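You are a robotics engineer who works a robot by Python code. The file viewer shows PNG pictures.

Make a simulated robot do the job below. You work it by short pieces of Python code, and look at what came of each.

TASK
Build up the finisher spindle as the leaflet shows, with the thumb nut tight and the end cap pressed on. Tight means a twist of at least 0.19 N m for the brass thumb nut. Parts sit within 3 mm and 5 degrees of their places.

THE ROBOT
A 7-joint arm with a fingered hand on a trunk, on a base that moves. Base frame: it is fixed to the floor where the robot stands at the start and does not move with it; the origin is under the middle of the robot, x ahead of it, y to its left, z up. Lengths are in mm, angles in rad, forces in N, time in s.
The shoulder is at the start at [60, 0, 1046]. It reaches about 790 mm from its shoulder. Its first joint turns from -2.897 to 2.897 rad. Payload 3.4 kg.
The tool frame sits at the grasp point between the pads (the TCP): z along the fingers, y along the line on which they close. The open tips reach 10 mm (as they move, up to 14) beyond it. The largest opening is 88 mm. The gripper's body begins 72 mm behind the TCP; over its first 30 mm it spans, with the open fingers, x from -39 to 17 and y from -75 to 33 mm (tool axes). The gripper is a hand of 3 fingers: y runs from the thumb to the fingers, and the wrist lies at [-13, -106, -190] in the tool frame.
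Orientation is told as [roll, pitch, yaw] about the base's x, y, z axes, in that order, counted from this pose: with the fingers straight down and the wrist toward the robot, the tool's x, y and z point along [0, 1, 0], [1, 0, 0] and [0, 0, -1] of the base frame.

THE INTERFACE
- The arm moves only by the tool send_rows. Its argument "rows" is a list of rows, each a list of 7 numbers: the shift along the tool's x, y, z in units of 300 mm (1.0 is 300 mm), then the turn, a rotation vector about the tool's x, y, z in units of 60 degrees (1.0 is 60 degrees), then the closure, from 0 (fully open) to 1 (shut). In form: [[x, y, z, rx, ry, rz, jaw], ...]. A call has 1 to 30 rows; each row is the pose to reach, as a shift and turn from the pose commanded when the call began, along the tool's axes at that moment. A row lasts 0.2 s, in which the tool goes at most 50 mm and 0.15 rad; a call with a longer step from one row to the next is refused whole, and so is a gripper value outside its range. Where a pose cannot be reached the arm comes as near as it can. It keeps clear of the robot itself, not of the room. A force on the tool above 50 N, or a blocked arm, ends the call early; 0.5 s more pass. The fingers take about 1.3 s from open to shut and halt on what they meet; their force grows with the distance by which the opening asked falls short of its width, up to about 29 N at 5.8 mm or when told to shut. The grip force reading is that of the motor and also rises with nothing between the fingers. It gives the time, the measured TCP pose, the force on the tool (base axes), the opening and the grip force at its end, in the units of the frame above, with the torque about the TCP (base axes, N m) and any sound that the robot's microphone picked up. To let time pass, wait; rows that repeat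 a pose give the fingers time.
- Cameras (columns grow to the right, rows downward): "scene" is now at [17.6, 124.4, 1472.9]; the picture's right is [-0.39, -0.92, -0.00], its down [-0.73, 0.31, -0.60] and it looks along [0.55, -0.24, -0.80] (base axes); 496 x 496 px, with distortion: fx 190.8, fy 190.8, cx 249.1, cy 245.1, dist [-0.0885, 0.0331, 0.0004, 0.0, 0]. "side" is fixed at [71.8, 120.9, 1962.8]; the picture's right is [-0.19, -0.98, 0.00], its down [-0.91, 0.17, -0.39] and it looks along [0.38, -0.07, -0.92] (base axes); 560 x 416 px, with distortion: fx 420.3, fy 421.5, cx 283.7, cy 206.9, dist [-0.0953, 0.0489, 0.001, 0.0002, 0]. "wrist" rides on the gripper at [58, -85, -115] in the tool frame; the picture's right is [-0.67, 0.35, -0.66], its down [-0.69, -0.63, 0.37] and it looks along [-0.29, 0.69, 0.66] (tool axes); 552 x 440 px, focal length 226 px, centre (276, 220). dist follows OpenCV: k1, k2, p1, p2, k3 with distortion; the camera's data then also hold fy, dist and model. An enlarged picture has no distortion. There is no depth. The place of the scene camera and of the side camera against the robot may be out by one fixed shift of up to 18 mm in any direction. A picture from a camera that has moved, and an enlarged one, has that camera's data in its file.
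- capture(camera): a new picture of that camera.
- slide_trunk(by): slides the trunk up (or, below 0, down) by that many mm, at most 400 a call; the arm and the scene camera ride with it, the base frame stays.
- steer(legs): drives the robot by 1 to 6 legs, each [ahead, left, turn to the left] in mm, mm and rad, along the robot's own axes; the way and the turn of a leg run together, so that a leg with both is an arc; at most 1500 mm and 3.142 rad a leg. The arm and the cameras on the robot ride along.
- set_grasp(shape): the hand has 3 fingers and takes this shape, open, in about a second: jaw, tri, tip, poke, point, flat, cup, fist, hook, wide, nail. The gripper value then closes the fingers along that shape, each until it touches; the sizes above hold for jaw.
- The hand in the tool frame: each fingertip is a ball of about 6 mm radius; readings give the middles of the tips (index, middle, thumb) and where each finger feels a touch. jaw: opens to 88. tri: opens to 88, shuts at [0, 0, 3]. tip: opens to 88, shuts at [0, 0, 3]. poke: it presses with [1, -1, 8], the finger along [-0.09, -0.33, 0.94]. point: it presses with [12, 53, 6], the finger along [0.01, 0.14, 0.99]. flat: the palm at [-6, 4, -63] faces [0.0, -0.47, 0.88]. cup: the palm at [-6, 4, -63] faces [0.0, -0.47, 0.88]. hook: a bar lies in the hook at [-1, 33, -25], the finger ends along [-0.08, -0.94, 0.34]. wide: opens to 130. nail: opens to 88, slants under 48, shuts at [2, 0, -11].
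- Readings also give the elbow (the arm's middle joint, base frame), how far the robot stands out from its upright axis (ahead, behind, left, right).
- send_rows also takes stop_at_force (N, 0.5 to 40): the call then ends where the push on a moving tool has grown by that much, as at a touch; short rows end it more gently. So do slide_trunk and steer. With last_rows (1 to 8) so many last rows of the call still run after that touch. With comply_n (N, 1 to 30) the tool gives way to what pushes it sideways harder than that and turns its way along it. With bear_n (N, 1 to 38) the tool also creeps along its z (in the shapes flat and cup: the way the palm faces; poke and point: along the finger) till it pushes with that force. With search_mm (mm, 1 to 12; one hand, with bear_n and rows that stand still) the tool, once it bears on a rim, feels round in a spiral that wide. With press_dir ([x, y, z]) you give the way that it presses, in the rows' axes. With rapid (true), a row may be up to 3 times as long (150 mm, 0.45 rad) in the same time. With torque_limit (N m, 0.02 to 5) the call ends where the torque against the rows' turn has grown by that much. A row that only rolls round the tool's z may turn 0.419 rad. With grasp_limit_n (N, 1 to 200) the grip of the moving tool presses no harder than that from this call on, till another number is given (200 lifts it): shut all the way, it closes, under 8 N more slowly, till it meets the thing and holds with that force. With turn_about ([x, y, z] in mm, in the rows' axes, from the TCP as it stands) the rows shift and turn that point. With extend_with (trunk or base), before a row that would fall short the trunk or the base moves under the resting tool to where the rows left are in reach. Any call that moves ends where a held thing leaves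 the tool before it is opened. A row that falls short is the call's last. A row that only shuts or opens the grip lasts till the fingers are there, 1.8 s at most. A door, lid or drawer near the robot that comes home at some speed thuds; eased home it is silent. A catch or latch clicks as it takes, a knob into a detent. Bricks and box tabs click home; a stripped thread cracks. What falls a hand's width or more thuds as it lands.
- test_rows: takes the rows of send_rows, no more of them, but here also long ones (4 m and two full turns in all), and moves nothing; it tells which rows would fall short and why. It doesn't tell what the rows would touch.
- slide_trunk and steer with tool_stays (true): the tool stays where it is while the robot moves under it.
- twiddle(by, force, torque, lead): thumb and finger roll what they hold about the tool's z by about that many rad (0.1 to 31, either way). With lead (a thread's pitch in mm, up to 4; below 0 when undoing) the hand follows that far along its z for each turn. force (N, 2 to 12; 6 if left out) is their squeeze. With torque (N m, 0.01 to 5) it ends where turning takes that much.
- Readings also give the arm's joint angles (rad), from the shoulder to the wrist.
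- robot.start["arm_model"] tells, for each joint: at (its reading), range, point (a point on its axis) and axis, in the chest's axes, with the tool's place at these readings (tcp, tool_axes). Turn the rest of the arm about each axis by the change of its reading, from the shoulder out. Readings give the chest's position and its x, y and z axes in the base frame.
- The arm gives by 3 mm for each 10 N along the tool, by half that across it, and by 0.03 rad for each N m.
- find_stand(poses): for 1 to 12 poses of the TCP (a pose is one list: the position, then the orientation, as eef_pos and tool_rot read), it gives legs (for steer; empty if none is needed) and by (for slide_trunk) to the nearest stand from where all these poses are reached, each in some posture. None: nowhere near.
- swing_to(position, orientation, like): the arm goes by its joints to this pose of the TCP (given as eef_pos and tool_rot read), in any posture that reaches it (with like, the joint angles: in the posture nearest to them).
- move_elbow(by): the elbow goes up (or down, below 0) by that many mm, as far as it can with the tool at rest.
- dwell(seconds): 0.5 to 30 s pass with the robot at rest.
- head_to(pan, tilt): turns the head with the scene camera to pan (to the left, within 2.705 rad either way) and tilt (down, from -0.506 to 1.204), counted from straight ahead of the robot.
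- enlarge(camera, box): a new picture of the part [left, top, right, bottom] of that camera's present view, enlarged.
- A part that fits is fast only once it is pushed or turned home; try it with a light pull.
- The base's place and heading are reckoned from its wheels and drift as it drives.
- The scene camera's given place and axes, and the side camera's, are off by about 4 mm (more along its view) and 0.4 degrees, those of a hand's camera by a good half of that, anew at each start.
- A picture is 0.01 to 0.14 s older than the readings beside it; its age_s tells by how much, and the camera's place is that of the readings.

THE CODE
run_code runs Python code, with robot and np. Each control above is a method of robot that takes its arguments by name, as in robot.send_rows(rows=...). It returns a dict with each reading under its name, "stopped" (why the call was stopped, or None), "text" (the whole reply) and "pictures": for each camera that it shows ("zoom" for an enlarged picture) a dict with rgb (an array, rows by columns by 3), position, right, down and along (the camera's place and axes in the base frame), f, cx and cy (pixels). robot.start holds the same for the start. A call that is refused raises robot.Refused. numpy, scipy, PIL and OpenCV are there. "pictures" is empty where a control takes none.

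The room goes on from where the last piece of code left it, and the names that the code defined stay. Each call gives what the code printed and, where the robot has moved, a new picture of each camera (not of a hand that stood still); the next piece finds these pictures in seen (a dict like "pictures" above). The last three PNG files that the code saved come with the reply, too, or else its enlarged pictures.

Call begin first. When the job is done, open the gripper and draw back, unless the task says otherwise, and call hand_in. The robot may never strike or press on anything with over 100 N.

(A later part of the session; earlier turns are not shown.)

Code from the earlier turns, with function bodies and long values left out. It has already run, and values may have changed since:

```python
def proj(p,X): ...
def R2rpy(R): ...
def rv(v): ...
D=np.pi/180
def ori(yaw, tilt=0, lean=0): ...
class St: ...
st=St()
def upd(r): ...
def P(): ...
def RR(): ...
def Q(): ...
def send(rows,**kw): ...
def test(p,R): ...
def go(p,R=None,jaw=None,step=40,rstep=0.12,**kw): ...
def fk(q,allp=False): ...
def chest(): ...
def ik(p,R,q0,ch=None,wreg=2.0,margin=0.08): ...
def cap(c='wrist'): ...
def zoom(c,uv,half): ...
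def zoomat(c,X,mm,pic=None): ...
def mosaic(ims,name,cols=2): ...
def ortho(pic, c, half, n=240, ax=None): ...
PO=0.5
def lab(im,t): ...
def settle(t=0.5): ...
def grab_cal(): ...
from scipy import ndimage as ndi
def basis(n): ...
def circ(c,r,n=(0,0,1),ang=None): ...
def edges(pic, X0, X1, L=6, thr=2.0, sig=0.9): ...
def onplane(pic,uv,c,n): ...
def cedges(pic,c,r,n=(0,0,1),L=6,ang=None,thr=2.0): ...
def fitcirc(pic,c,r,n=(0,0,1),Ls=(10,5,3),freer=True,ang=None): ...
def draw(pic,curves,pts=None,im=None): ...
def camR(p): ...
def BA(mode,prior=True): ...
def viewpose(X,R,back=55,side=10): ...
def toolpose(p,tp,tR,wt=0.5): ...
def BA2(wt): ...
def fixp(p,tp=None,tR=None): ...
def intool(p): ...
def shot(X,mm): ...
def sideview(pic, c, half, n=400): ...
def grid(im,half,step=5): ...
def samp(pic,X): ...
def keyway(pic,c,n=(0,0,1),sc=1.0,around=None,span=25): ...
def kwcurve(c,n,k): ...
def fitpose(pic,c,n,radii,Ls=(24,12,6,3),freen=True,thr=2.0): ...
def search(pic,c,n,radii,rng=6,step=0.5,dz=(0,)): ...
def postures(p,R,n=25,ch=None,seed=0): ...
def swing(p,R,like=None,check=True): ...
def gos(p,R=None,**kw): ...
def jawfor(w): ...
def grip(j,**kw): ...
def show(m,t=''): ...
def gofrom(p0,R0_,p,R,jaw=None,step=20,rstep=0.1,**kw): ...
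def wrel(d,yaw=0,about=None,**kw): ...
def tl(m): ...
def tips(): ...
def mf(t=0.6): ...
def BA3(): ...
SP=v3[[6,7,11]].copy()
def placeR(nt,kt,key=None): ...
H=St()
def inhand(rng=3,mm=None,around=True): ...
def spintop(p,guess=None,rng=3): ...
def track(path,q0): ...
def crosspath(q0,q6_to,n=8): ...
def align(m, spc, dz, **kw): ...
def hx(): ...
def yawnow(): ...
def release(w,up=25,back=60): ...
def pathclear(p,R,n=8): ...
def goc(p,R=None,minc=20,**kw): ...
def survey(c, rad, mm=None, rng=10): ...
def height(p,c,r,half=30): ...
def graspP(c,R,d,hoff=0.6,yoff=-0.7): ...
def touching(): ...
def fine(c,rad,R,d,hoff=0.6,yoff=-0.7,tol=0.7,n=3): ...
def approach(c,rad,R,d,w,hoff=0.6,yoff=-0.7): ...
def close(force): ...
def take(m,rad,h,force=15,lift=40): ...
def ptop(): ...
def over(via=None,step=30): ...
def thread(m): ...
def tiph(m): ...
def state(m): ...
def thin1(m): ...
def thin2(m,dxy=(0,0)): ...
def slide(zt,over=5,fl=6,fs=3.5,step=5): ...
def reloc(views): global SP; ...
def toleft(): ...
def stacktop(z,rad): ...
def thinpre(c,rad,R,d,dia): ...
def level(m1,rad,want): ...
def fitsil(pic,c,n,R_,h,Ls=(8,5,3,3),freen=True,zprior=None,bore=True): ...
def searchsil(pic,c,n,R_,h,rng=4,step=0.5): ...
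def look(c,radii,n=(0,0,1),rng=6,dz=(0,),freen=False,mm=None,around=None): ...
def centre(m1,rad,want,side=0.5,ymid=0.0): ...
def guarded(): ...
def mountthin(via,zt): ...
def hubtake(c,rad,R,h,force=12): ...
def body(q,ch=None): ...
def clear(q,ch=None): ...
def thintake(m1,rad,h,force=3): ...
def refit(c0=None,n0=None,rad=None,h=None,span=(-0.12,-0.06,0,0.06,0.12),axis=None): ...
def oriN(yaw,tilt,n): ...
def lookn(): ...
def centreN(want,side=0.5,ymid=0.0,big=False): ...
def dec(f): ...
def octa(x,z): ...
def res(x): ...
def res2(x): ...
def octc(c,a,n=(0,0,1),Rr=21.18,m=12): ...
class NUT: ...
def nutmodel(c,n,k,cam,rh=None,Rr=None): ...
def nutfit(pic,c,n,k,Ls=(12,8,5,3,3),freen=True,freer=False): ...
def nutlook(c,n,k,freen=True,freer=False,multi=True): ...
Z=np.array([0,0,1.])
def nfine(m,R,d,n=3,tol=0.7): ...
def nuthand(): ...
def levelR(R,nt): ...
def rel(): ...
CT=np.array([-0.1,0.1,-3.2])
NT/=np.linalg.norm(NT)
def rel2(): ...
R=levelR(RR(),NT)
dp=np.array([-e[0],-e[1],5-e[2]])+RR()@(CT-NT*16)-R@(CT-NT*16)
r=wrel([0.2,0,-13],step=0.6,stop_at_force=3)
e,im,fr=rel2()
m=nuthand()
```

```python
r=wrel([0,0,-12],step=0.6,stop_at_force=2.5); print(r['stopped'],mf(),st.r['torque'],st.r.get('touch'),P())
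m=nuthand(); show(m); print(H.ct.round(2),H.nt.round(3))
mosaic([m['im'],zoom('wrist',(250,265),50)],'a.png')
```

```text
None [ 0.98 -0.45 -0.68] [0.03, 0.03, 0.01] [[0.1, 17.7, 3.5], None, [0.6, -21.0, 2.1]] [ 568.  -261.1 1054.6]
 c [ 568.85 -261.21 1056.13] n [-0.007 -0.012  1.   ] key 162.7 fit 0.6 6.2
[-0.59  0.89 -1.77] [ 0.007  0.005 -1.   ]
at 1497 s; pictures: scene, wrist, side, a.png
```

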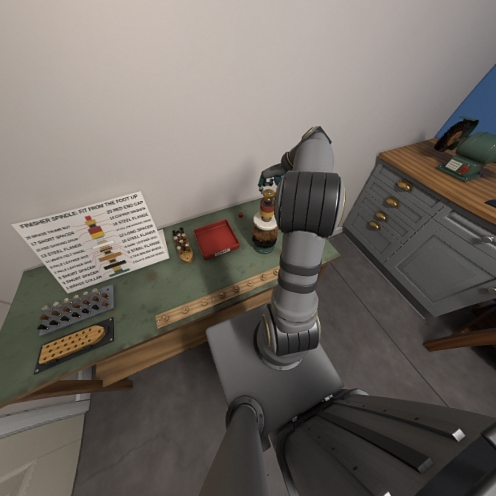

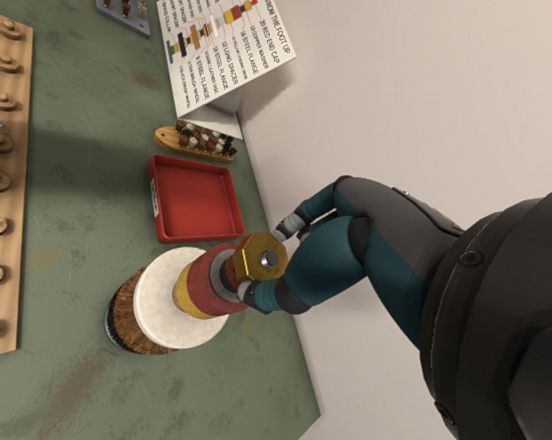

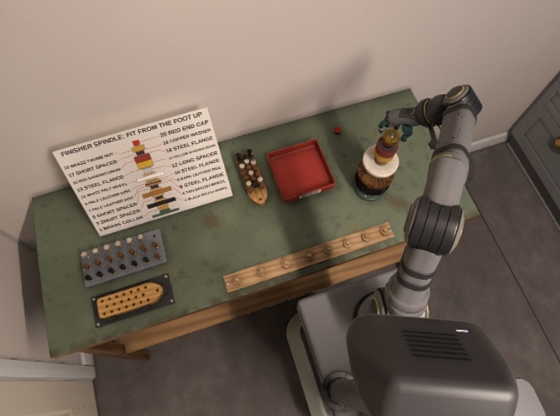

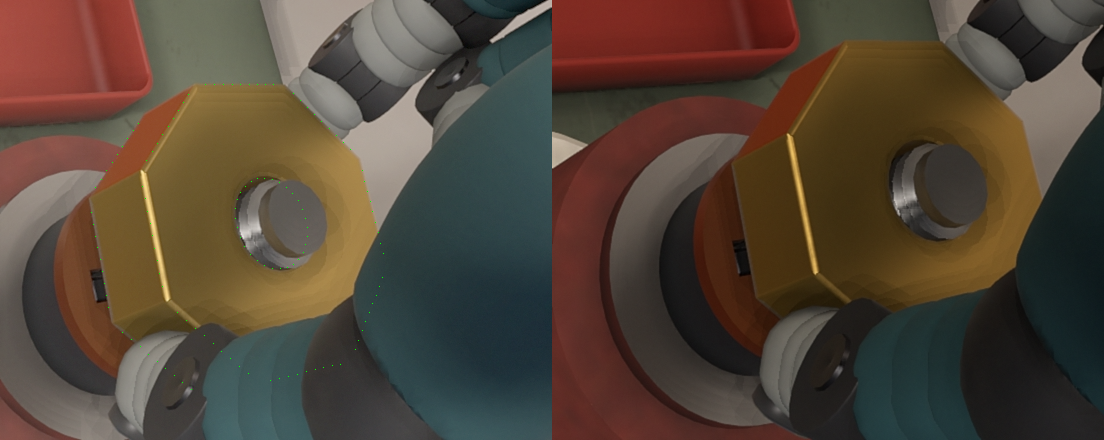

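```python
r=wrel([0.3,-0.1,-12],step=0.5,stop_at_force=2.5); print(r['stopped'],mf(),st.r['torque'],st.r.get('touch'),P())
m=nuthand(); show(m); print(H.ct.round(2),H.nt.round(3))
mosaic([m['im'],zoom('wrist',(250,265),50),zoomat('scene',SP+[0,0,-20],45),zoomat('side',SP+[0,0,-20],45)],'a.png')
```

```text
stopped: stopped in row 9: the force on the tool changed by as much as was asked; the commanded pose now lies on the row's line, as far along as the tool got
stopped in row 9: the force on the tool changed by as much as was asked; the commanded pose now lies on the row's line, as far along as the tool got [ 1.35 -1.53 -0.74] [-0.02, -0.01, 0.0] [[0.0, 18.0, 3.3], None, [-0.1, -20.8, 1.2]] [ 568.5 -260.8 1051.3]
 c [ 569.64 -262.13 1053.16] n [-0.005 -0.006  1.   ] key 162.5 fit 0.56 6.4
[-0.95  0.8  -1.9 ] [ 0.009  0.011 -1.   ]
at 1500 s; pictures: scene, wrist, side, a.png
```

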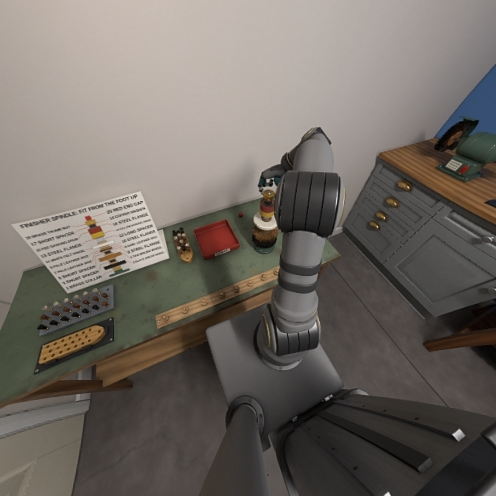

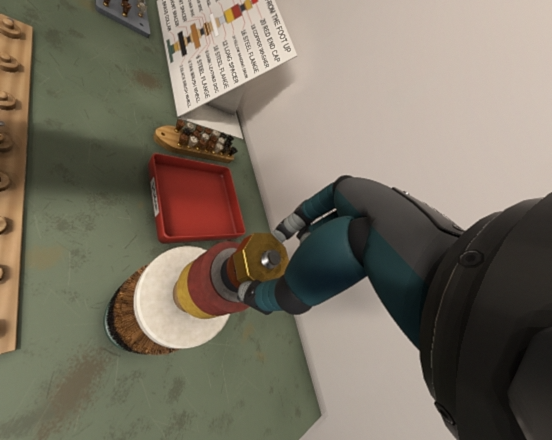

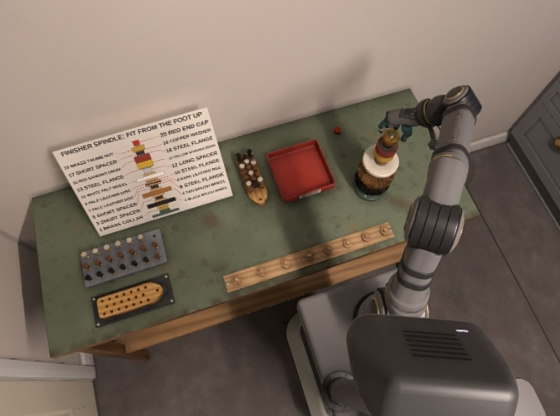

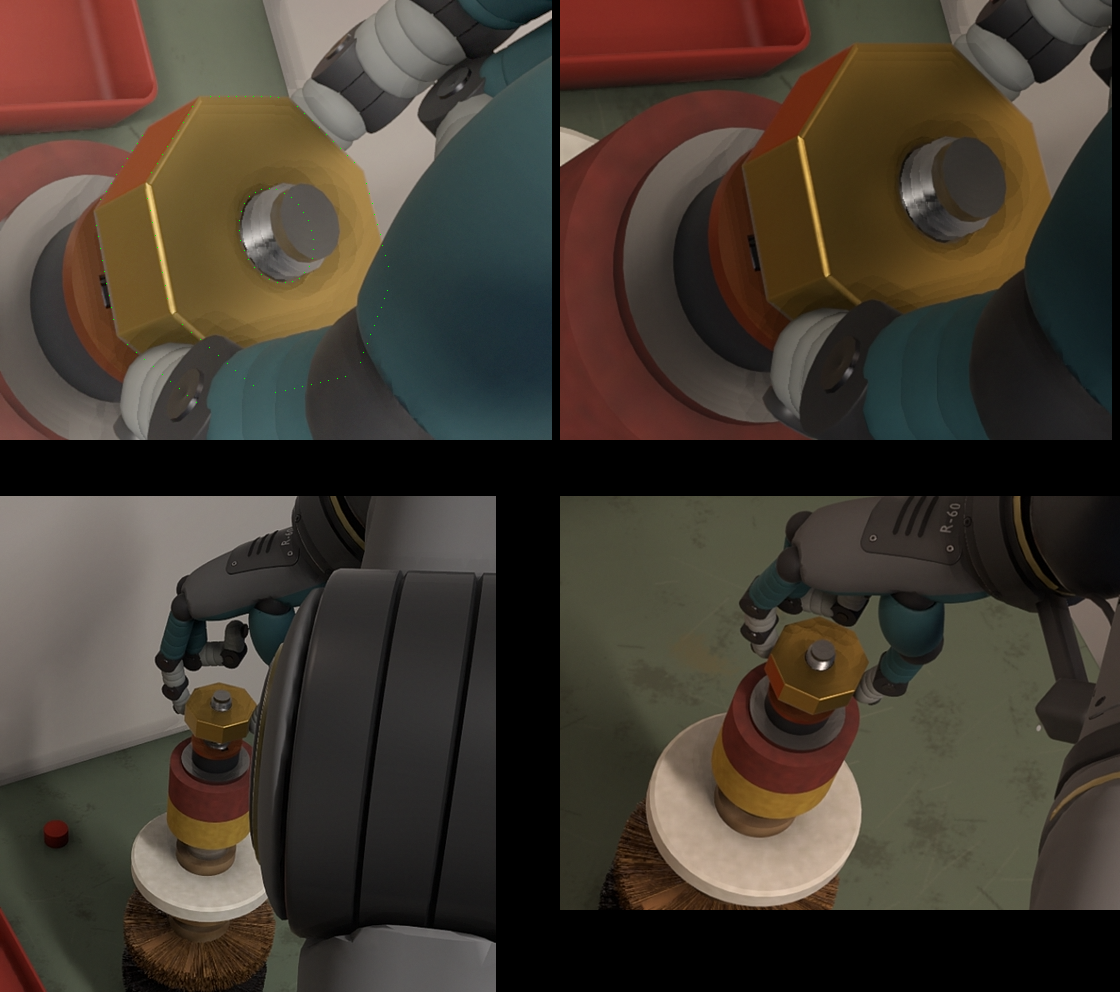

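```python
r=wrel([0.6,-0.7,-0.6],step=1.2); print(mf(),P())
r=wrel([0,0,-9],step=0.5,stop_at_force=3); print(r['stopped'],mf(),st.r['torque'],st.r.get('touch'),P())
m=nuthand(); show(m); print(H.ct.round(2),H.nt.round(3))
mosaic([m['im'],zoomat('scene',SP+[0,0,-20],35)],'a.png')
```

```text
[ 1.35 -1.    0.2 ] [ 568.5 -260.8 1051.1]
stopped: stopped in row 6: the force on the tool changed by as much as was asked; the commanded pose now lies on the row's line, as far along as the tool got
stopped in row 6: the force on the tool changed by as much as was asked; the commanded pose now lies on the row's line, as far along as the tool got [-0.42 -1.29  0.31] [-0.01, 0.0, 0.0] [[-0.1, 18.3, 4.3], None, [0.1, -20.4, 2.4]] [ 569.  -260.8 1051.1]
 c [ 569.85 -262.03 1052.91] n [-0.005 -0.012  1.   ] key 162.6 fit 0.58 5.9
[-0.67  0.69 -1.84] [ 0.005  0.006 -1.   ]
at 1503 s; pictures: scene, wrist, side, a.png
```

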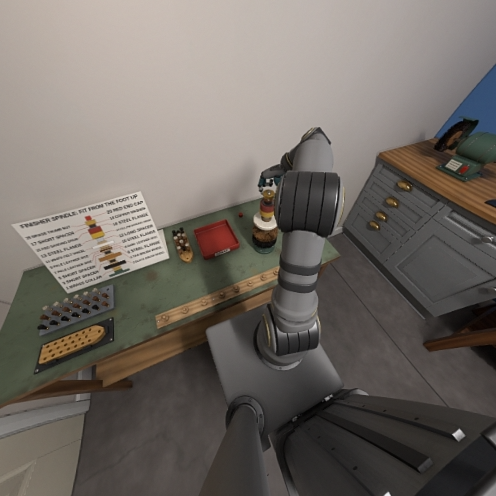

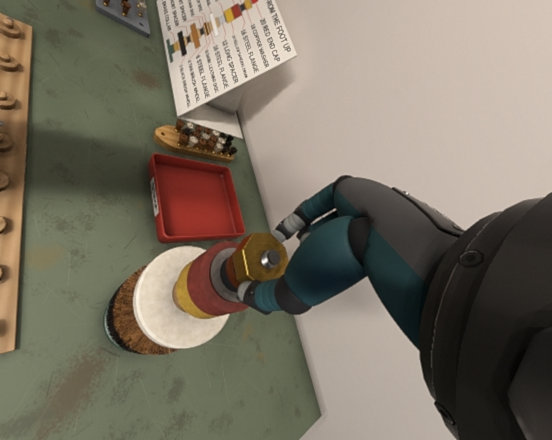

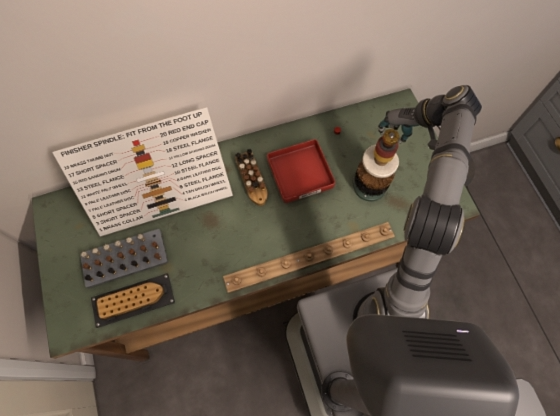

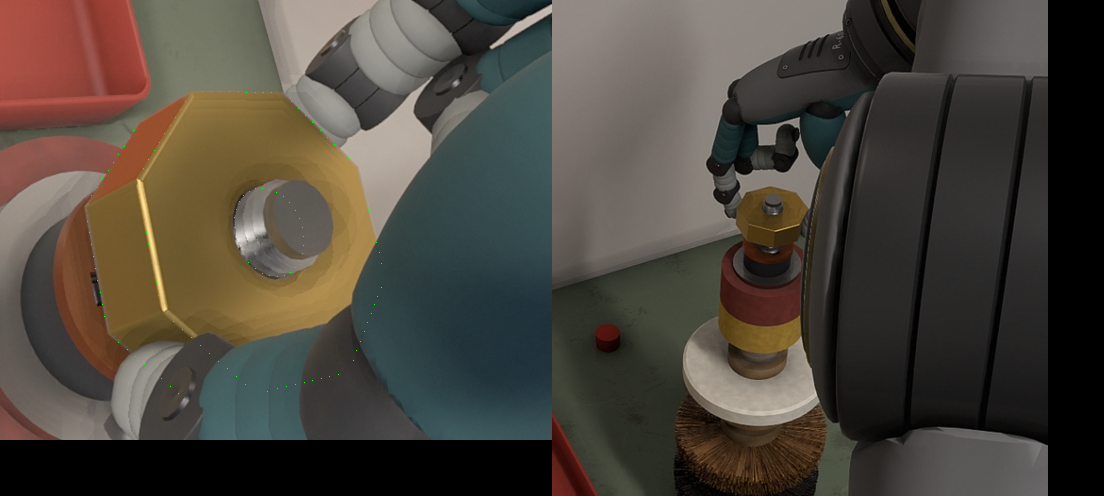

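```python
def turn(deg,n=None,jaw=1.0,**kw):
    n=n or int(np.ceil(abs(deg)/4.0)); R=RR(); ax=R.T@np.array([0,0,-1.])
    rows=[[0,0,0,*(ax*deg*(i+1)/n/60.),jaw] for i in range(n)]
    r=robot.send_rows(rows=[[float(v) for v in row] for row in rows],**kw); upd(r); return r
def rep(r):
    txt=[l for l in r['text'].split('\n') if not any(l.startswith(k) for k in ('time','eef_pos','tool_rot','contact_force','torque:','width','grasp_force','shape','fingertips','touch','joint','elbow','trunk','robot x','stands','chest','head'))]
    print(P(),np.degrees(R2rpy(RR())).round(1),'F',r['contact_force'],'T',r['torque'],'w',r['width'],'g',r['grasp_force'],txt)
for i in range(3):
    r=turn(40,bear_n=3,torque_limit=0.15); rep(r); print(mf(),st.r['torque'],Q(),clear(Q()))
    if r['stopped']: break
m=nuthand(); show(m); print(H.ct.round(2),H.nt.round(3))
mosaic([m['im'],zoomat('scene',SP+[0,0,-20],35)],'a.png')
```

```text
[ 568.1 -261.9 1052.5] [ 0.5 -1.3 10.4] F [1.1, -2.1, 0.9] T [-0.01, 0.0, 0.04] w 31.4 g 7.8 []
[ 0.83 -2.52  0.84] [0.0, 0.03, 0.03] [ 0.079  0.023 -0.464  1.881  0.569  0.754 -0.932] (25, 465, 224)
[ 568.  -261.9 1052.2] [  0.5  -1.1 -30. ] F [0.6, -3.2, 0.8] T [-0.02, -0.05, 0.06] w 32.1 g 7.8 []
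[ 0.37 -3.21  0.79] [-0.05, -0.01, 0.04] [ 0.065 -0.059 -0.248  1.967 -0.351  0.618  0.545] (25, 439, 224)
[ 567.7 -262.  1050.1] [  0.7  -1.2 -69.6] F [-0.8, -2.8, 2.4] T [0.02, 0.01, 0.05] w 33.4 g 8.0 []
[-0.4  -2.86  1.95] [0.02, 0.01, 0.03] [ 0.     0.105 -0.15   1.785 -0.686  1.066  1.464] (25, 399, 224)
 c [ 567.14 -263.64 1054.56] n [ 0.01  -0.016  1.   ] key 43.1 fit 0.57 6.4
[-1.03  1.   -4.56] [ 0.016  0.038 -0.999]
at 1512 s; pictures: scene, wrist, side, a.png
```

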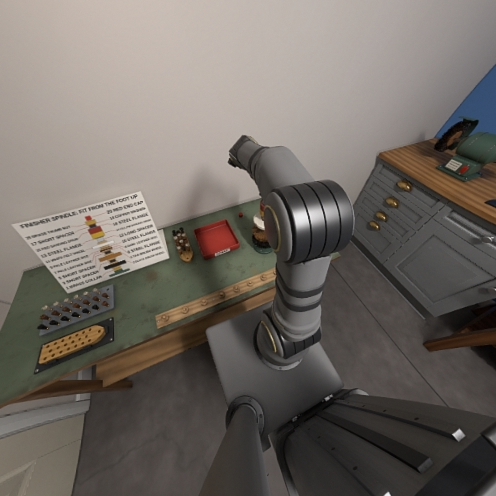

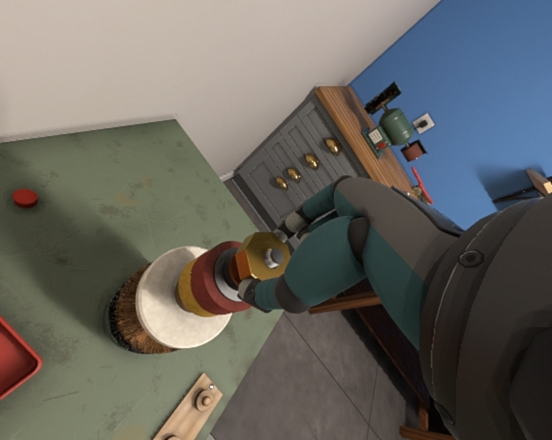

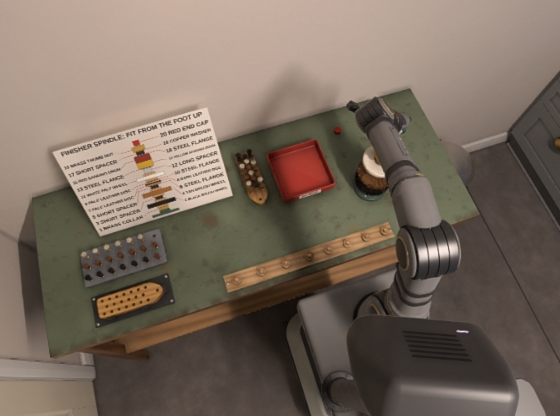

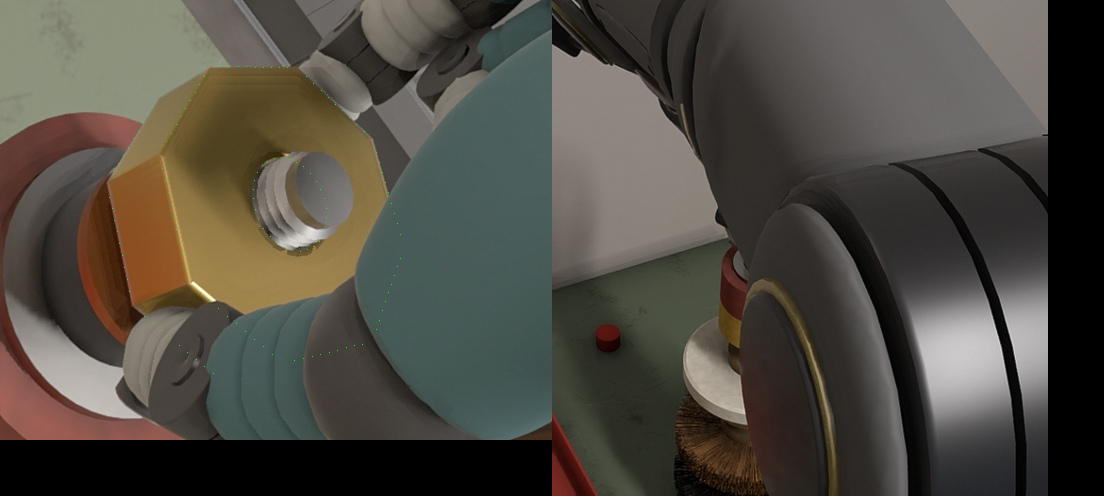

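```python
r=wrel([-0.2,-1.4,0.8],step=1.7); print(mf(),P())
def nutz(z0=None,ang=None):
    z0=z0 or NUT.z
    p=shot(np.r_[SP[:2],z0+3],36); c2,fr=spintop(p,rng=4)
    best=[]
    for a in (np.arange(0,45,1.5) if ang is None else np.arange(ang-5,ang+5.1,1.25)):
        k=np.array([np.cos(a*D),np.sin(a*D),0])
        v=p['position']-SP; v/=np.linalg.norm(v)
        for z in np.arange(z0-4,z0+4.01,0.4):
            c=np.r_[c2[:2],z]
            vis=[i for i in range(8) if np.array([np.cos(a*D+(i+.5)*np.pi/4),np.sin(a*D+(i+.5)*np.pi/4),0])@v>0.2]
            X,Tn=nutmodel(c,Z,k,vis); Nw=np.cross(Tn,X-p['position']); Nw/=np.linalg.norm(Nw,axis=1,keepdims=True)
            best.append((X+0.3*Nw,X-0.3*Nw,z,a,X))
    img=np.sqrt(p['rgb'].astype(np.float32))*11
    def sm(X):
        u=proj(p,X); return np.stack([ndi.map_coordinates(img[...,k],[u[:,1]-PO,u[:,0]-PO],order=1,mode='nearest') for k in range(3)],1)
    sc=[np.sqrt(np.linalg.norm(sm(b[0])-sm(b[1]),axis=1)).mean() for b in best]
    b=best[int(np.argmax(sc))]
    c,n,k,fr2,rh,vis=nutfit(p,np.r_[c2[:2],b[2]],Z,np.array([np.cos(b[3]*D),np.sin(b[3]*D),0]),Ls=(4,3,3),freen=False)
    # slide along the line of sight onto the axis
    d=c-p['position']; t=((c2[:2]-c[:2])@d[:2])/(d[:2]@d[:2]); cz=c+t*d
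    NUT.z=cz[2]; a=np.degrees(np.arctan2(k[1],k[0]))%45
    print('axis',(c2-SP).round(2),round(fr,2),'nut top z',round(cz[2],2),'(grid',round(b[2],1),') side',(cz-c2)[:2].round(2),'ang',round(a,1),'fit',round(fr2,2))
    q=dict(p); q['rgb']=(255*(p['rgb']/255.)**0.7).astype(np.uint8)
    return dict(z=cz[2],ang=a,axis=c2,p=p,fr=fr,im=draw(q,[nutmodel(c,n,k,vis)[0],circ(c2,4.98)]))
a=nutz(1053.5); ims=[a['im']]
r=wrel([0,0,4],step=0.4,stop_at_force=3); print(r['stopped'],mf(),P())
a=nutz(1053.5); ims.append(a['im'])
mosaic(ims,'a.png')
```

```text
[-0.7  -1.54  1.32] [ 567.9 -262.1 1050.5]
axis [-0.42  0.7   0.  ] 0.99 nut top z 1055.26 (grid 1055.5 ) side [-0.  0.] ang 43.5 fit 0.55
stopped: stopped in row 8: the force on the tool changed by as much as was asked; the commanded pose now lies on the row's line, as far along as the tool got
stopped in row 8: the force on the tool changed by as much as was asked; the commanded pose now lies on the row's line, as far along as the tool got [-0.29 -0.87 -2.98] [ 568.7 -262.4 1051.9]
axis [-0.25 -0.09  0.  ] 0.98 nut top z 1055.17 (grid 1055.1 ) side [ 0.02 -0.  ] ang 43.4 fit 0.57
at 1516 s; pictures: scene, wrist, side, a.png
```

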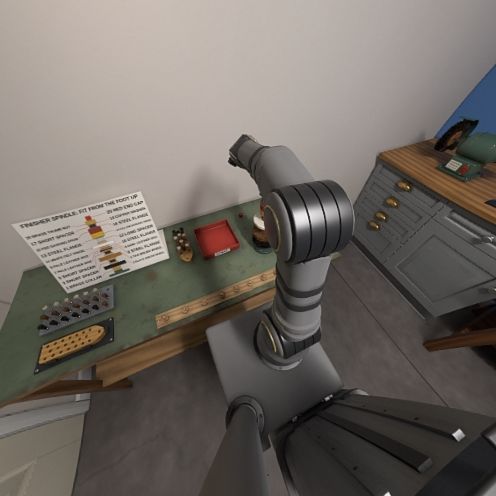

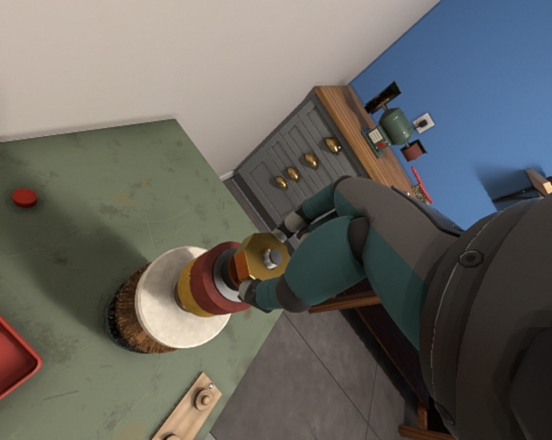

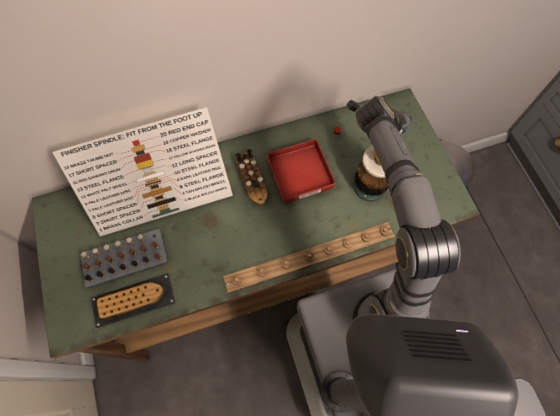

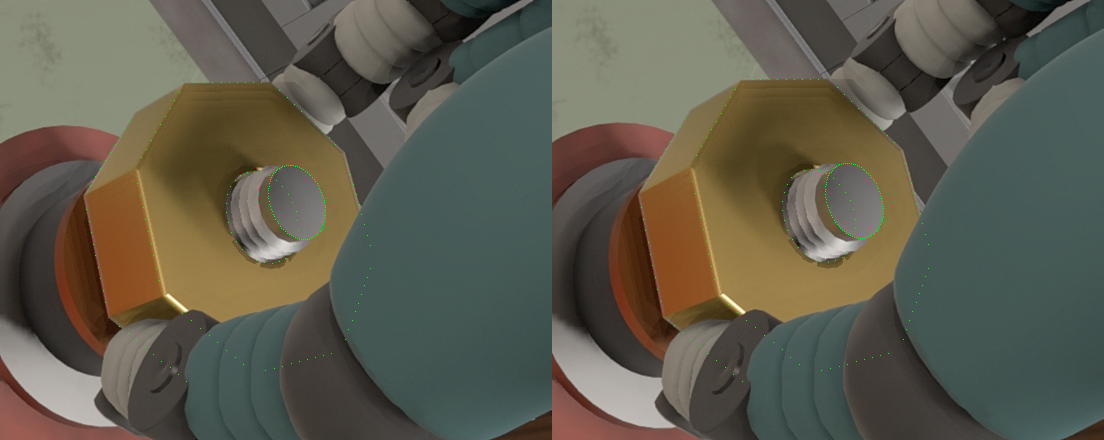

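```python
r=wrel([0,0,-1.0],step=1); grip(jawfor(54)); settle()
AX=np.array([567.9,-263.2])
goc(np.r_[AX,NUT.z-3],ori(-5,0),step=10,rstep=0.1,minc=10); settle()
a=nutz(); e=np.r_[a['axis'][:2],a['z']-3]-a['p']['tp']; print(e)
if np.linalg.norm(e)>0.7: wrel(e); settle(); a=nutz(); print(np.r_[a['axis'][:2],a['z']-3]-a['p']['tp'])
ims=[a['im']]
r=robot.twiddle(by=3.14,force=6,torque=0.15,lead=1.75); upd(r); rep(r)
settle(); a=nutz(); ims.append(a['im'])
mosaic(ims,'a.png')
```

```text
axis [-1.27  1.84  0.  ] 0.81 nut top z 1058.42 (grid 1058.4 ) side [-0.09 -0.11] ang 43.8 fit 0.26
[-0.401321    1.11444283  4.15913706]
axis [-1.76  1.05  0.  ] 0.83 nut top z 1057.14 (grid 1057.2 ) side [-0.03 -0.04] ang 43.1 fit 0.39
[ 0.03613023 -0.17280032 -1.31348011]
[ 565.7 -261.6 1055.5] [-0.1 -0.2 -5.2] F [0.1, 0.1, 0.2] T [0.03, -0.01, 0.0] w 38.2 g 0.0 ['mean force: [0.5, -0.11, -0.07]', 'fingers rolled: 3.124', 'strokes: 7']
axis [-1.56  1.67  0.  ] 0.87 nut top z 1056.53 (grid 1056.3 ) side [0.04 0.05] ang 17.8 fit 0.26
at 1541 s; pictures: scene, wrist, side, a.png
```

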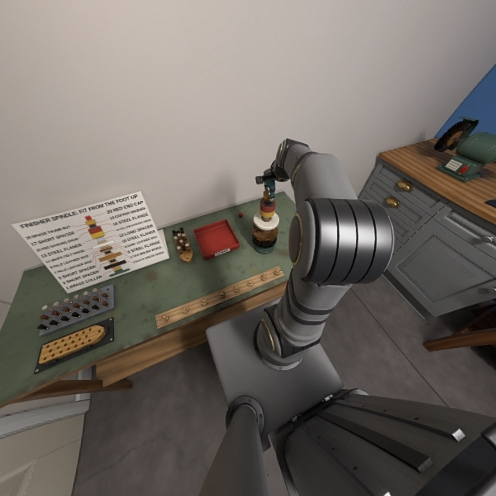

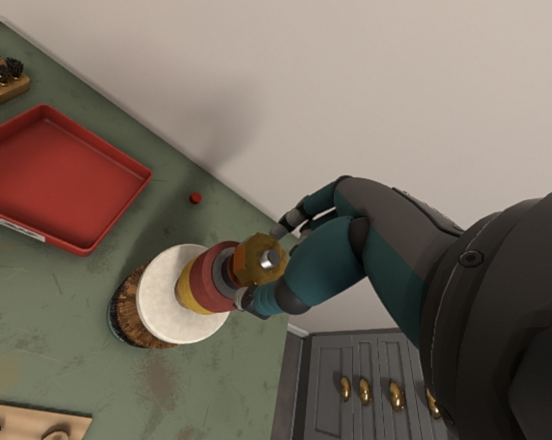

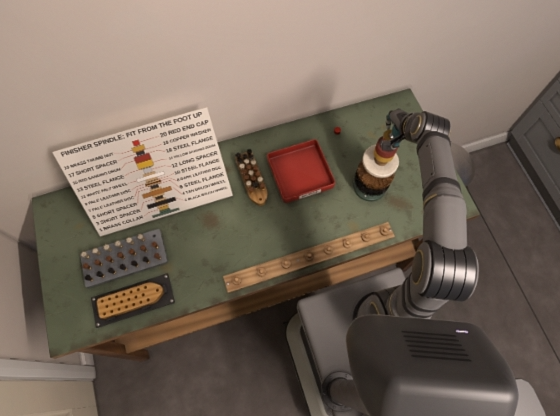

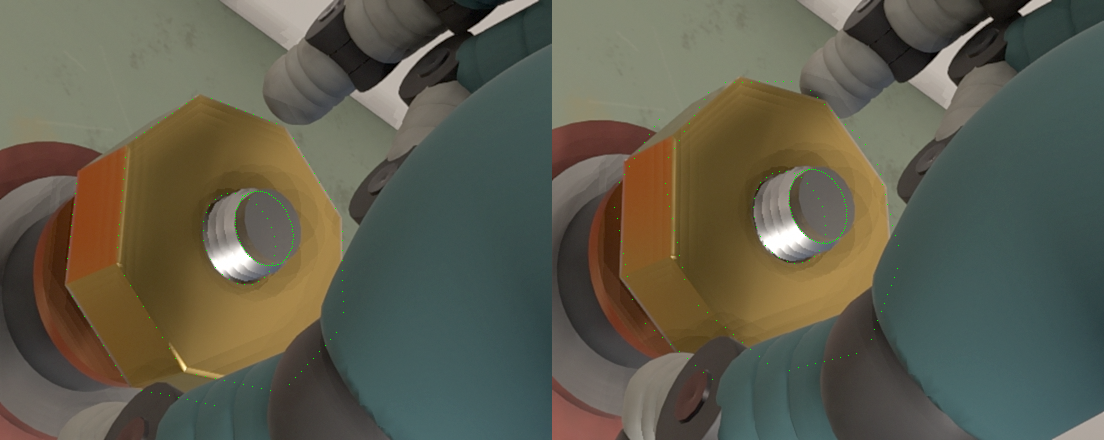

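```python
def tipfar(p,c0):
    c=np.array(c0,float); v=p['position']-c; a0=np.arctan2(v[1],v[0])+np.pi
    ang=a0+np.linspace(-1.75,1.75,60); best=[]
    img=np.sqrt(p['rgb'].astype(np.float32))*11
    def sm(X):
        u=proj(p,X); return np.stack([ndi.map_coordinates(img[...,k],[u[:,1]-PO,u[:,0]-PO],order=1,mode='nearest') for k in range(3)],1)
    er=np.c_[np.cos(ang),np.sin(ang),0*ang]
    for stp,rg in ((0.3,3),(0.06,0.36)):
        best=[]
        for dx in np.arange(-rg,rg+.001,stp):
            for dy in np.arange(-rg,rg+.001,stp):
                cc=c+[dx,dy,0]; best.append((np.linalg.norm(sm(cc+er*4.75)-sm(cc+er*5.25),axis=1).mean(),cc))
        s,c=max(best,key=lambda b:b[0])
    return c,s
def nutz(z0=None,ang=None,p=None):
    z0=z0 or NUT.z
    p=p or shot(np.r_[SP[:2],z0+3],36); c2,fr=tipfar(p,SP)
    img=np.sqrt(p['rgb'].astype(np.float32))*11
    def sm(X):
        u=proj(p,X); return np.stack([ndi.map_coordinates(img[...,k],[u[:,1]-PO,u[:,0]-PO],order=1,mode='nearest') for k in range(3)],1)
    v=p['position']-SP; v/=np.linalg.norm(v)
    def score(a,z,w):
        k=np.array([np.cos(a*D),np.sin(a*D),0]); c=np.r_[c2[:2],z]
        vis=[i for i in range(8) if np.array([np.cos(a*D+(i+.5)*np.pi/4),np.sin(a*D+(i+.5)*np.pi/4),0])@v>0.2]
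        X,Tn=nutmodel(c,Z,k,vis); Nw=np.cross(Tn,X-p['position']); Nw/=np.linalg.norm(Nw,axis=1,keepdims=True)
        return np.sqrt(np.linalg.norm(sm(X+w*Nw)-sm(X-w*Nw),axis=1)).mean(),a,z,X
    b=max((score(a,z,0.5) for a in np.arange(0,45,2.) for z in np.arange(z0-5,z0+4.01,0.5)),key=lambda b:b[0])
    b=max((score(a,z,0.25) for a in b[1]+np.arange(-2,2.1,.5) for z in b[2]+np.arange(-.8,.81,.1)),key=lambda b:b[0])
    NUT.z=b[2]
    print('axis',(c2-SP)[:2].round(2),round(fr,1),'nut top z',round(b[2],2),'ang',round(b[1]%45,1),'score',round(b[0],2))
    q=dict(p); q['rgb']=(255*(p['rgb']/255.)**0.7).astype(np.uint8)
    return dict(z=b[2],ang=b[1]%45,axis=c2,p=p,fr=fr,im=draw(q,[b[3],circ(c2,4.98)]))
a=nutz(1055); mosaic([a['im']],'a.png')
```

```text
axis [-0.24  0.6 ] 24.3 nut top z 1054.4 ang 3.5 score 4.11
at 1541 s; pictures: a.png
```

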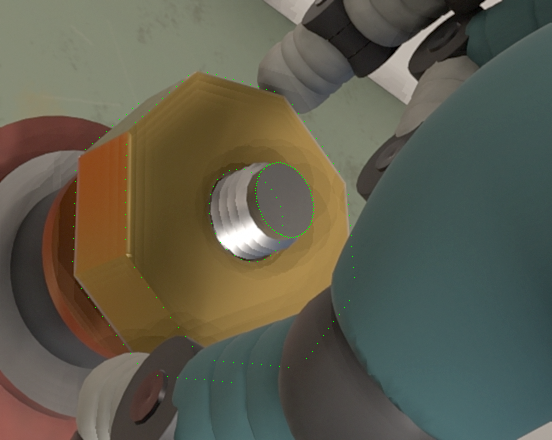

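```python
def recentre(a,d=3):
    e=np.r_[a['axis'][:2],a['z']-d]-a['p']['tp']; print('recentre',e.round(2))
    if np.linalg.norm(e)>0.8:
        if st.r['width']<45: grip(jawfor(48))
        r=wrel(e,stop_at_force=4,step=2); settle()
recentre(a); a=nutz(); print((np.r_[a['axis'][:2],a['z']-3]-a['p']['tp']).round(2)); ims=[a['im']]
r=robot.twiddle(by=12.5,force=6,torque=0.15,lead=1.75); upd(r); rep(r)
settle(); a=nutz(NUT.z-2.5); ims.append(a['im']); print((np.r_[a['axis'][:2],a['z']-3]-a['p']['tp']).round(2))
mosaic(ims,'a.png')
```

```text
recentre [ 1.62 -1.37 -3.44]
axis [0.06 0.12] 27.9 nut top z 1054.4 ang 4.0 score 4.22
[ 0.01 -0.11  0.02]
[ 569.8 -262.4 1047.8] [-0.1 -0.2 -5.2] F [-0.4, 0.5, -0.2] T [-0.02, 0.0, -0.01] w 47.6 g 0.0 ['mean force: [1.15, -0.28, 0.04]', 'fingers rolled: 12.514', 'strokes: 23']
axis [0.48 1.14] 42.3 nut top z 1049.6 ang 24.5 score 4.01
[-0.26  0.37 -1.05]
at 1591 s; pictures: scene, wrist, side, a.png
```

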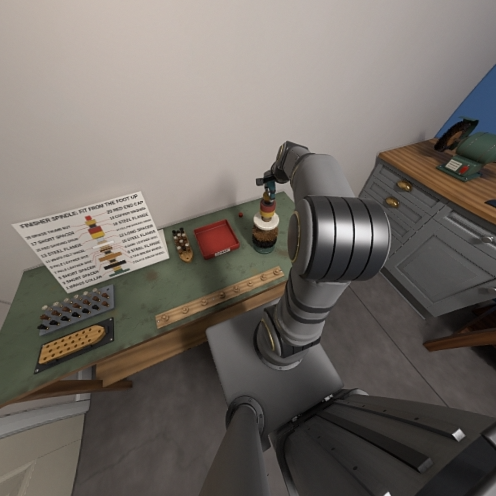

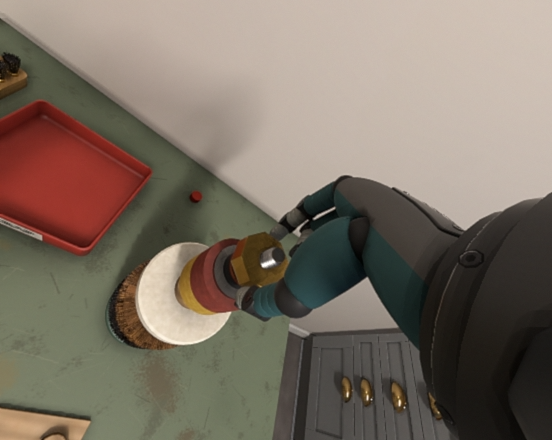

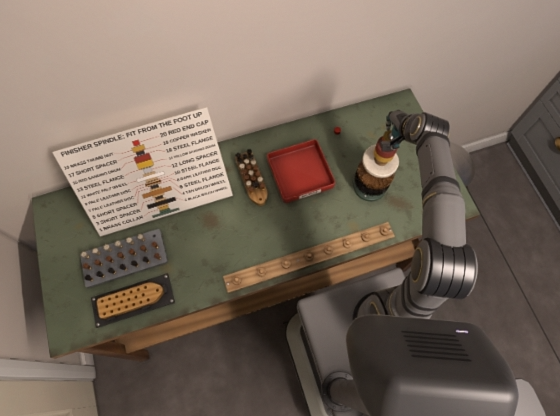

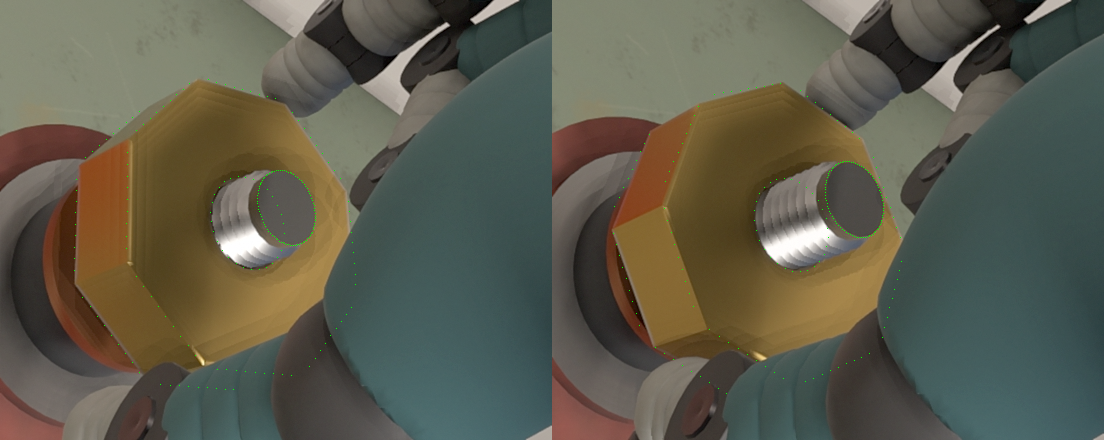

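```python
recentre(a); a=nutz(); print((np.r_[a['axis'][:2],a['z']-3]-a['p']['tp']).round(2)); ims=[a['im']]
r=robot.twiddle(by=13,force=7,torque=0.12,lead=2.4); upd(r); rep(r)
settle(); a=nutz(NUT.z-2.5); ims.append(a['im']); print((np.r_[a['axis'][:2],a['z']-3]-a['p']['tp']).round(2))
mosaic(ims,'a.png')
```

```text
recentre [-0.26  0.37 -1.05]
axis [-0.06  0.6 ] 46.6 nut top z 1049.5 ang 28.0 score 5.04
[ 1.12 -0.61 -0.97]
[ 569.  -263.2 1042.7] [-0.1 -0.2 -5.2] F [0.1, -0.2, 0.1] T [0.03, 0.03, -0.02] w 38.9 g 0.1 ['mean force: [-0.18, -0.41, 0.21]', 'fingers rolled: 13.003', 'strokes: 28']
axis [ 0.6  -0.42] 40.1 nut top z 1049.1 ang 37.5 score 4.53
[ 0.52 -0.54  3.39]
at 1651 s; pictures: scene, wrist, side, a.png
```

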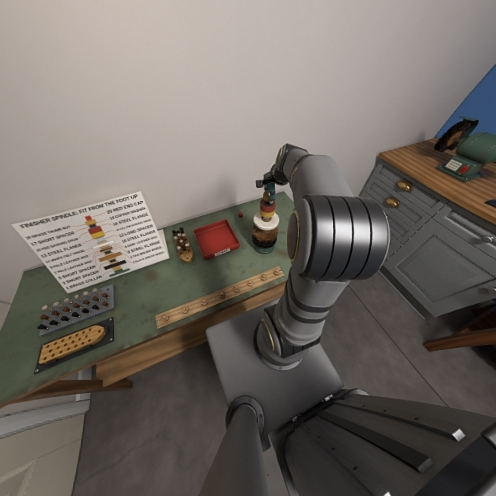

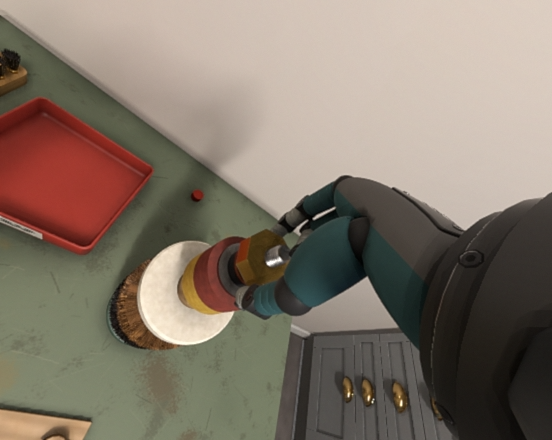

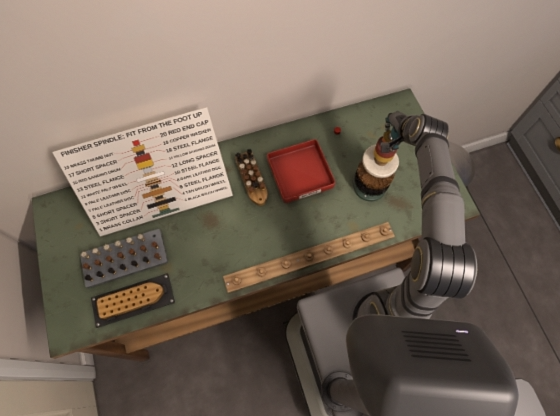

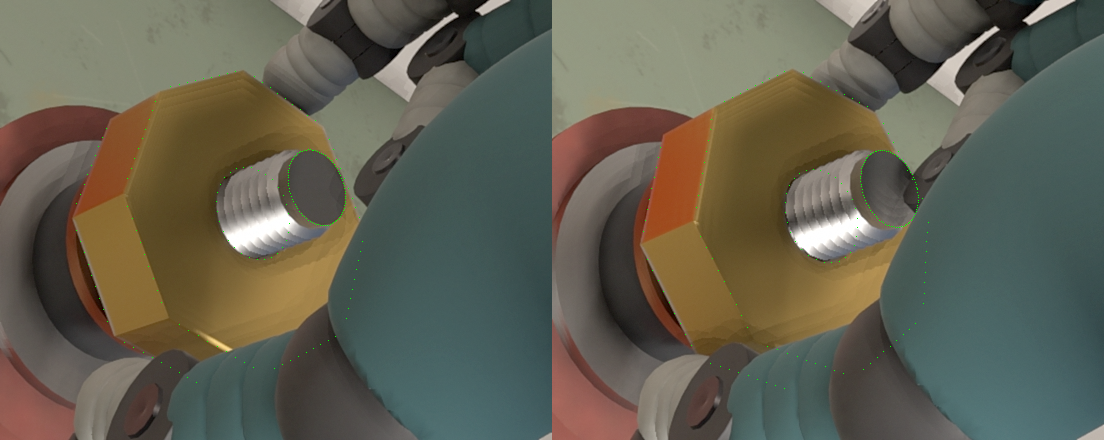

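```python
grip(jawfor(54)); r=wrel([0,0,45],step=5,stop_at_force=4); print(r['stopped'])
print(ori(0,0,30).round(2))
TG=np.r_[SP[:2],1033.]
def camview(R,az,dist,dz):
    cam=TG+[dist*np.cos(az*D),dist*np.sin(az*D),dz]; p=cam-R@np.array([58,-85,-115.])
    d=R.T@(TG-cam); x=d@np.array([-0.67,0.35,-0.66]); y=d@np.array([-0.69,-0.63,0.37]); z=d@np.array([-0.29,0.69,0.66])
    return p,np.array([276+226*x/z,220+226*y/z]),z
out=[]
for yaw in (-60,-40,-20,0,20):
  for tilt in (-30,-15,0,15):
    for lean in (-40,-20,0,20,40):
      R=ori(yaw,tilt,lean)
      for az in range(90,330,15):
        p,uv,z=camview(R,az,170,10)
        if z>0 and 60<uv[0]<420 and 50<uv[1]<400 and (uv[0]<200 or uv[1]<130) and np.linalg.norm(p[:2]-SP[:2])>110:
            q,e=ik(p,R,Q())
            if e<1:
                cl=clear(q)
                if min(cl)>40: out.append((round(np.linalg.norm(q-Q()),2),yaw,tilt,lean,az,p.round(0),uv.round(0),cl,q.round(2)))
out.sort(key=lambda o:o[0])
for o in out[:8]: print(o)
```

```text
None
[[ 0.    0.87 -0.5 ]
 [ 1.    0.    0.  ]
 [ 0.   -0.5  -0.87]]
(np.float64(1.95), 20, -30, -20, 195, array([ 538., -373., 1006.]), array([272.,  82.]), (52, 554, 224), array([-0.8 , -0.66, -1.47,  2.3 , -0.4 , -0.04, -0.91]))
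(np.float64(2.11), 0, -15, -40, 195, array([ 531., -393., 1024.]), array([149.,  62.]), (100, 563, 224), array([-0.73, -0.82, -1.51,  2.39, -0.42, -0.32, -0.7 ]))
(np.float64(2.21), -20, 15, -40, 195, array([ 532., -382., 1001.]), array([117., 102.]), (89, 563, 215), array([-0.78, -1.1 , -1.6 ,  2.37, -0.33, -0.23, -0.66]))
(np.float64(2.38), 0, 0, -20, 195, array([ 523., -365.,  964.]), array([243.,  50.]), (63, 563, 196), array([ 0.39,  0.14, -0.56,  2.24,  1.65,  0.72, -2.14]))
(np.float64(2.5), 20, 15, -40, 240, array([ 629., -385., 1001.]), array([85., 81.]), (96, 570, 215), array([ 0.96,  0.74,  0.01,  1.42,  1.48,  1.32, -1.94]))
(np.float64(2.62), -60, -30, -20, 120, array([ 442., -260., 1006.]), array([265.,  54.]), (65, 371, 224), array([-0.23,  0.02, -0.1 ,  2.27, -1.11,  1.4 ,  1.74]))
(np.float64(2.63), 0, 15, -40, 210, array([ 567., -375., 1001.]), array([144., 120.]), (81, 570, 215), array([ 0.63,  0.4 , -0.42,  2.04,  1.86,  1.24, -2.17]))
(np.float64(2.63), 20, 0, -40, 225, array([ 598., -391., 1010.]), array([134.,  76.]), (99, 570, 224), array([ 0.77,  0.51, -0.27,  1.77,  1.7 ,  1.26, -2.23]))
at 1654 s; pictures: scene, wrist, side
```

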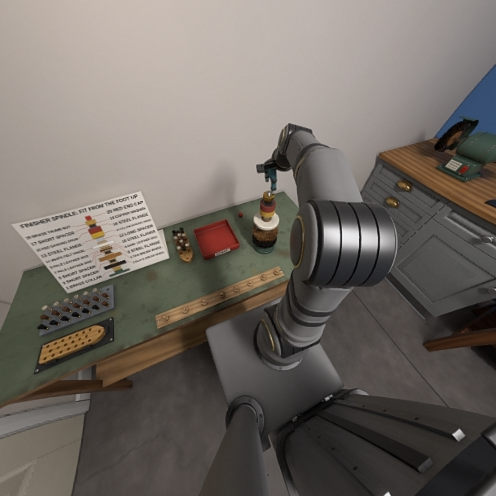

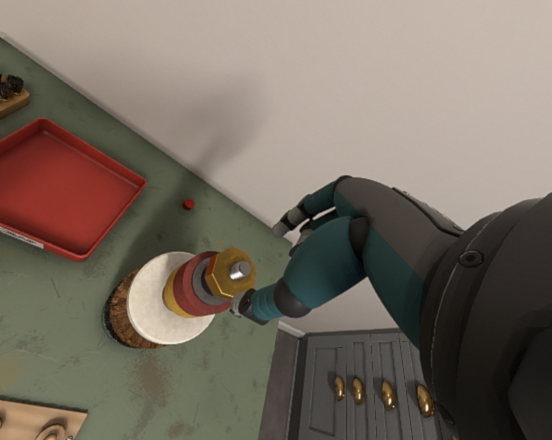

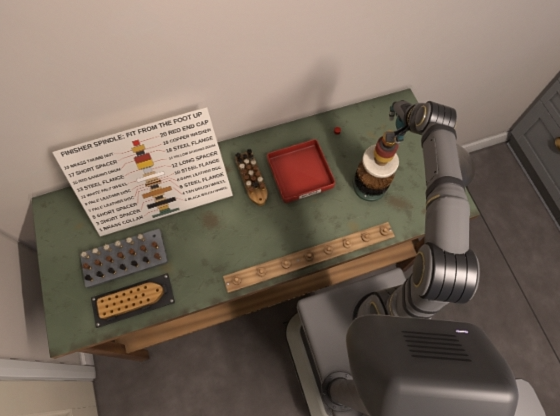

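```python
goc(np.array([590,-330,1120.]),ori(0,0,-5),step=30); print(Q())
goc(np.array([610,-395,1090.]),ori(15,5,-25),step=30); print(Q())
RV=ori(20,5,-40); pv,uv,_=camview(RV,228,170,4)
goc(pv,RV,step=25); print(Q(),clear(Q())); settle()
p=shot(TG+[0,0,5],36); print(p['position'])
def sv(p,c,half=32):
    im=sideview(p,c,half,480); return grid((255*(np.array(im)/255.)**0.7).astype(np.uint8),half,5)
try: mosaic([p,sv(p,np.r_[SP[:2],1040.])],'a.png')
except Exception as e: print(e); mosaic([p],'a.png')
```

```text
[ 0.201  0.106 -0.48   1.595  0.541  0.869 -0.784]
[ 0.586  0.403 -0.431  1.503  1.328  1.171 -1.616]
[ 0.74   0.585 -0.305  1.707  1.702  1.33  -2.169] (94, 570, 215)
[ 452.21363177 -390.57859756 1035.52405089]
at 1658 s; pictures: scene, wrist, side, a.png
```

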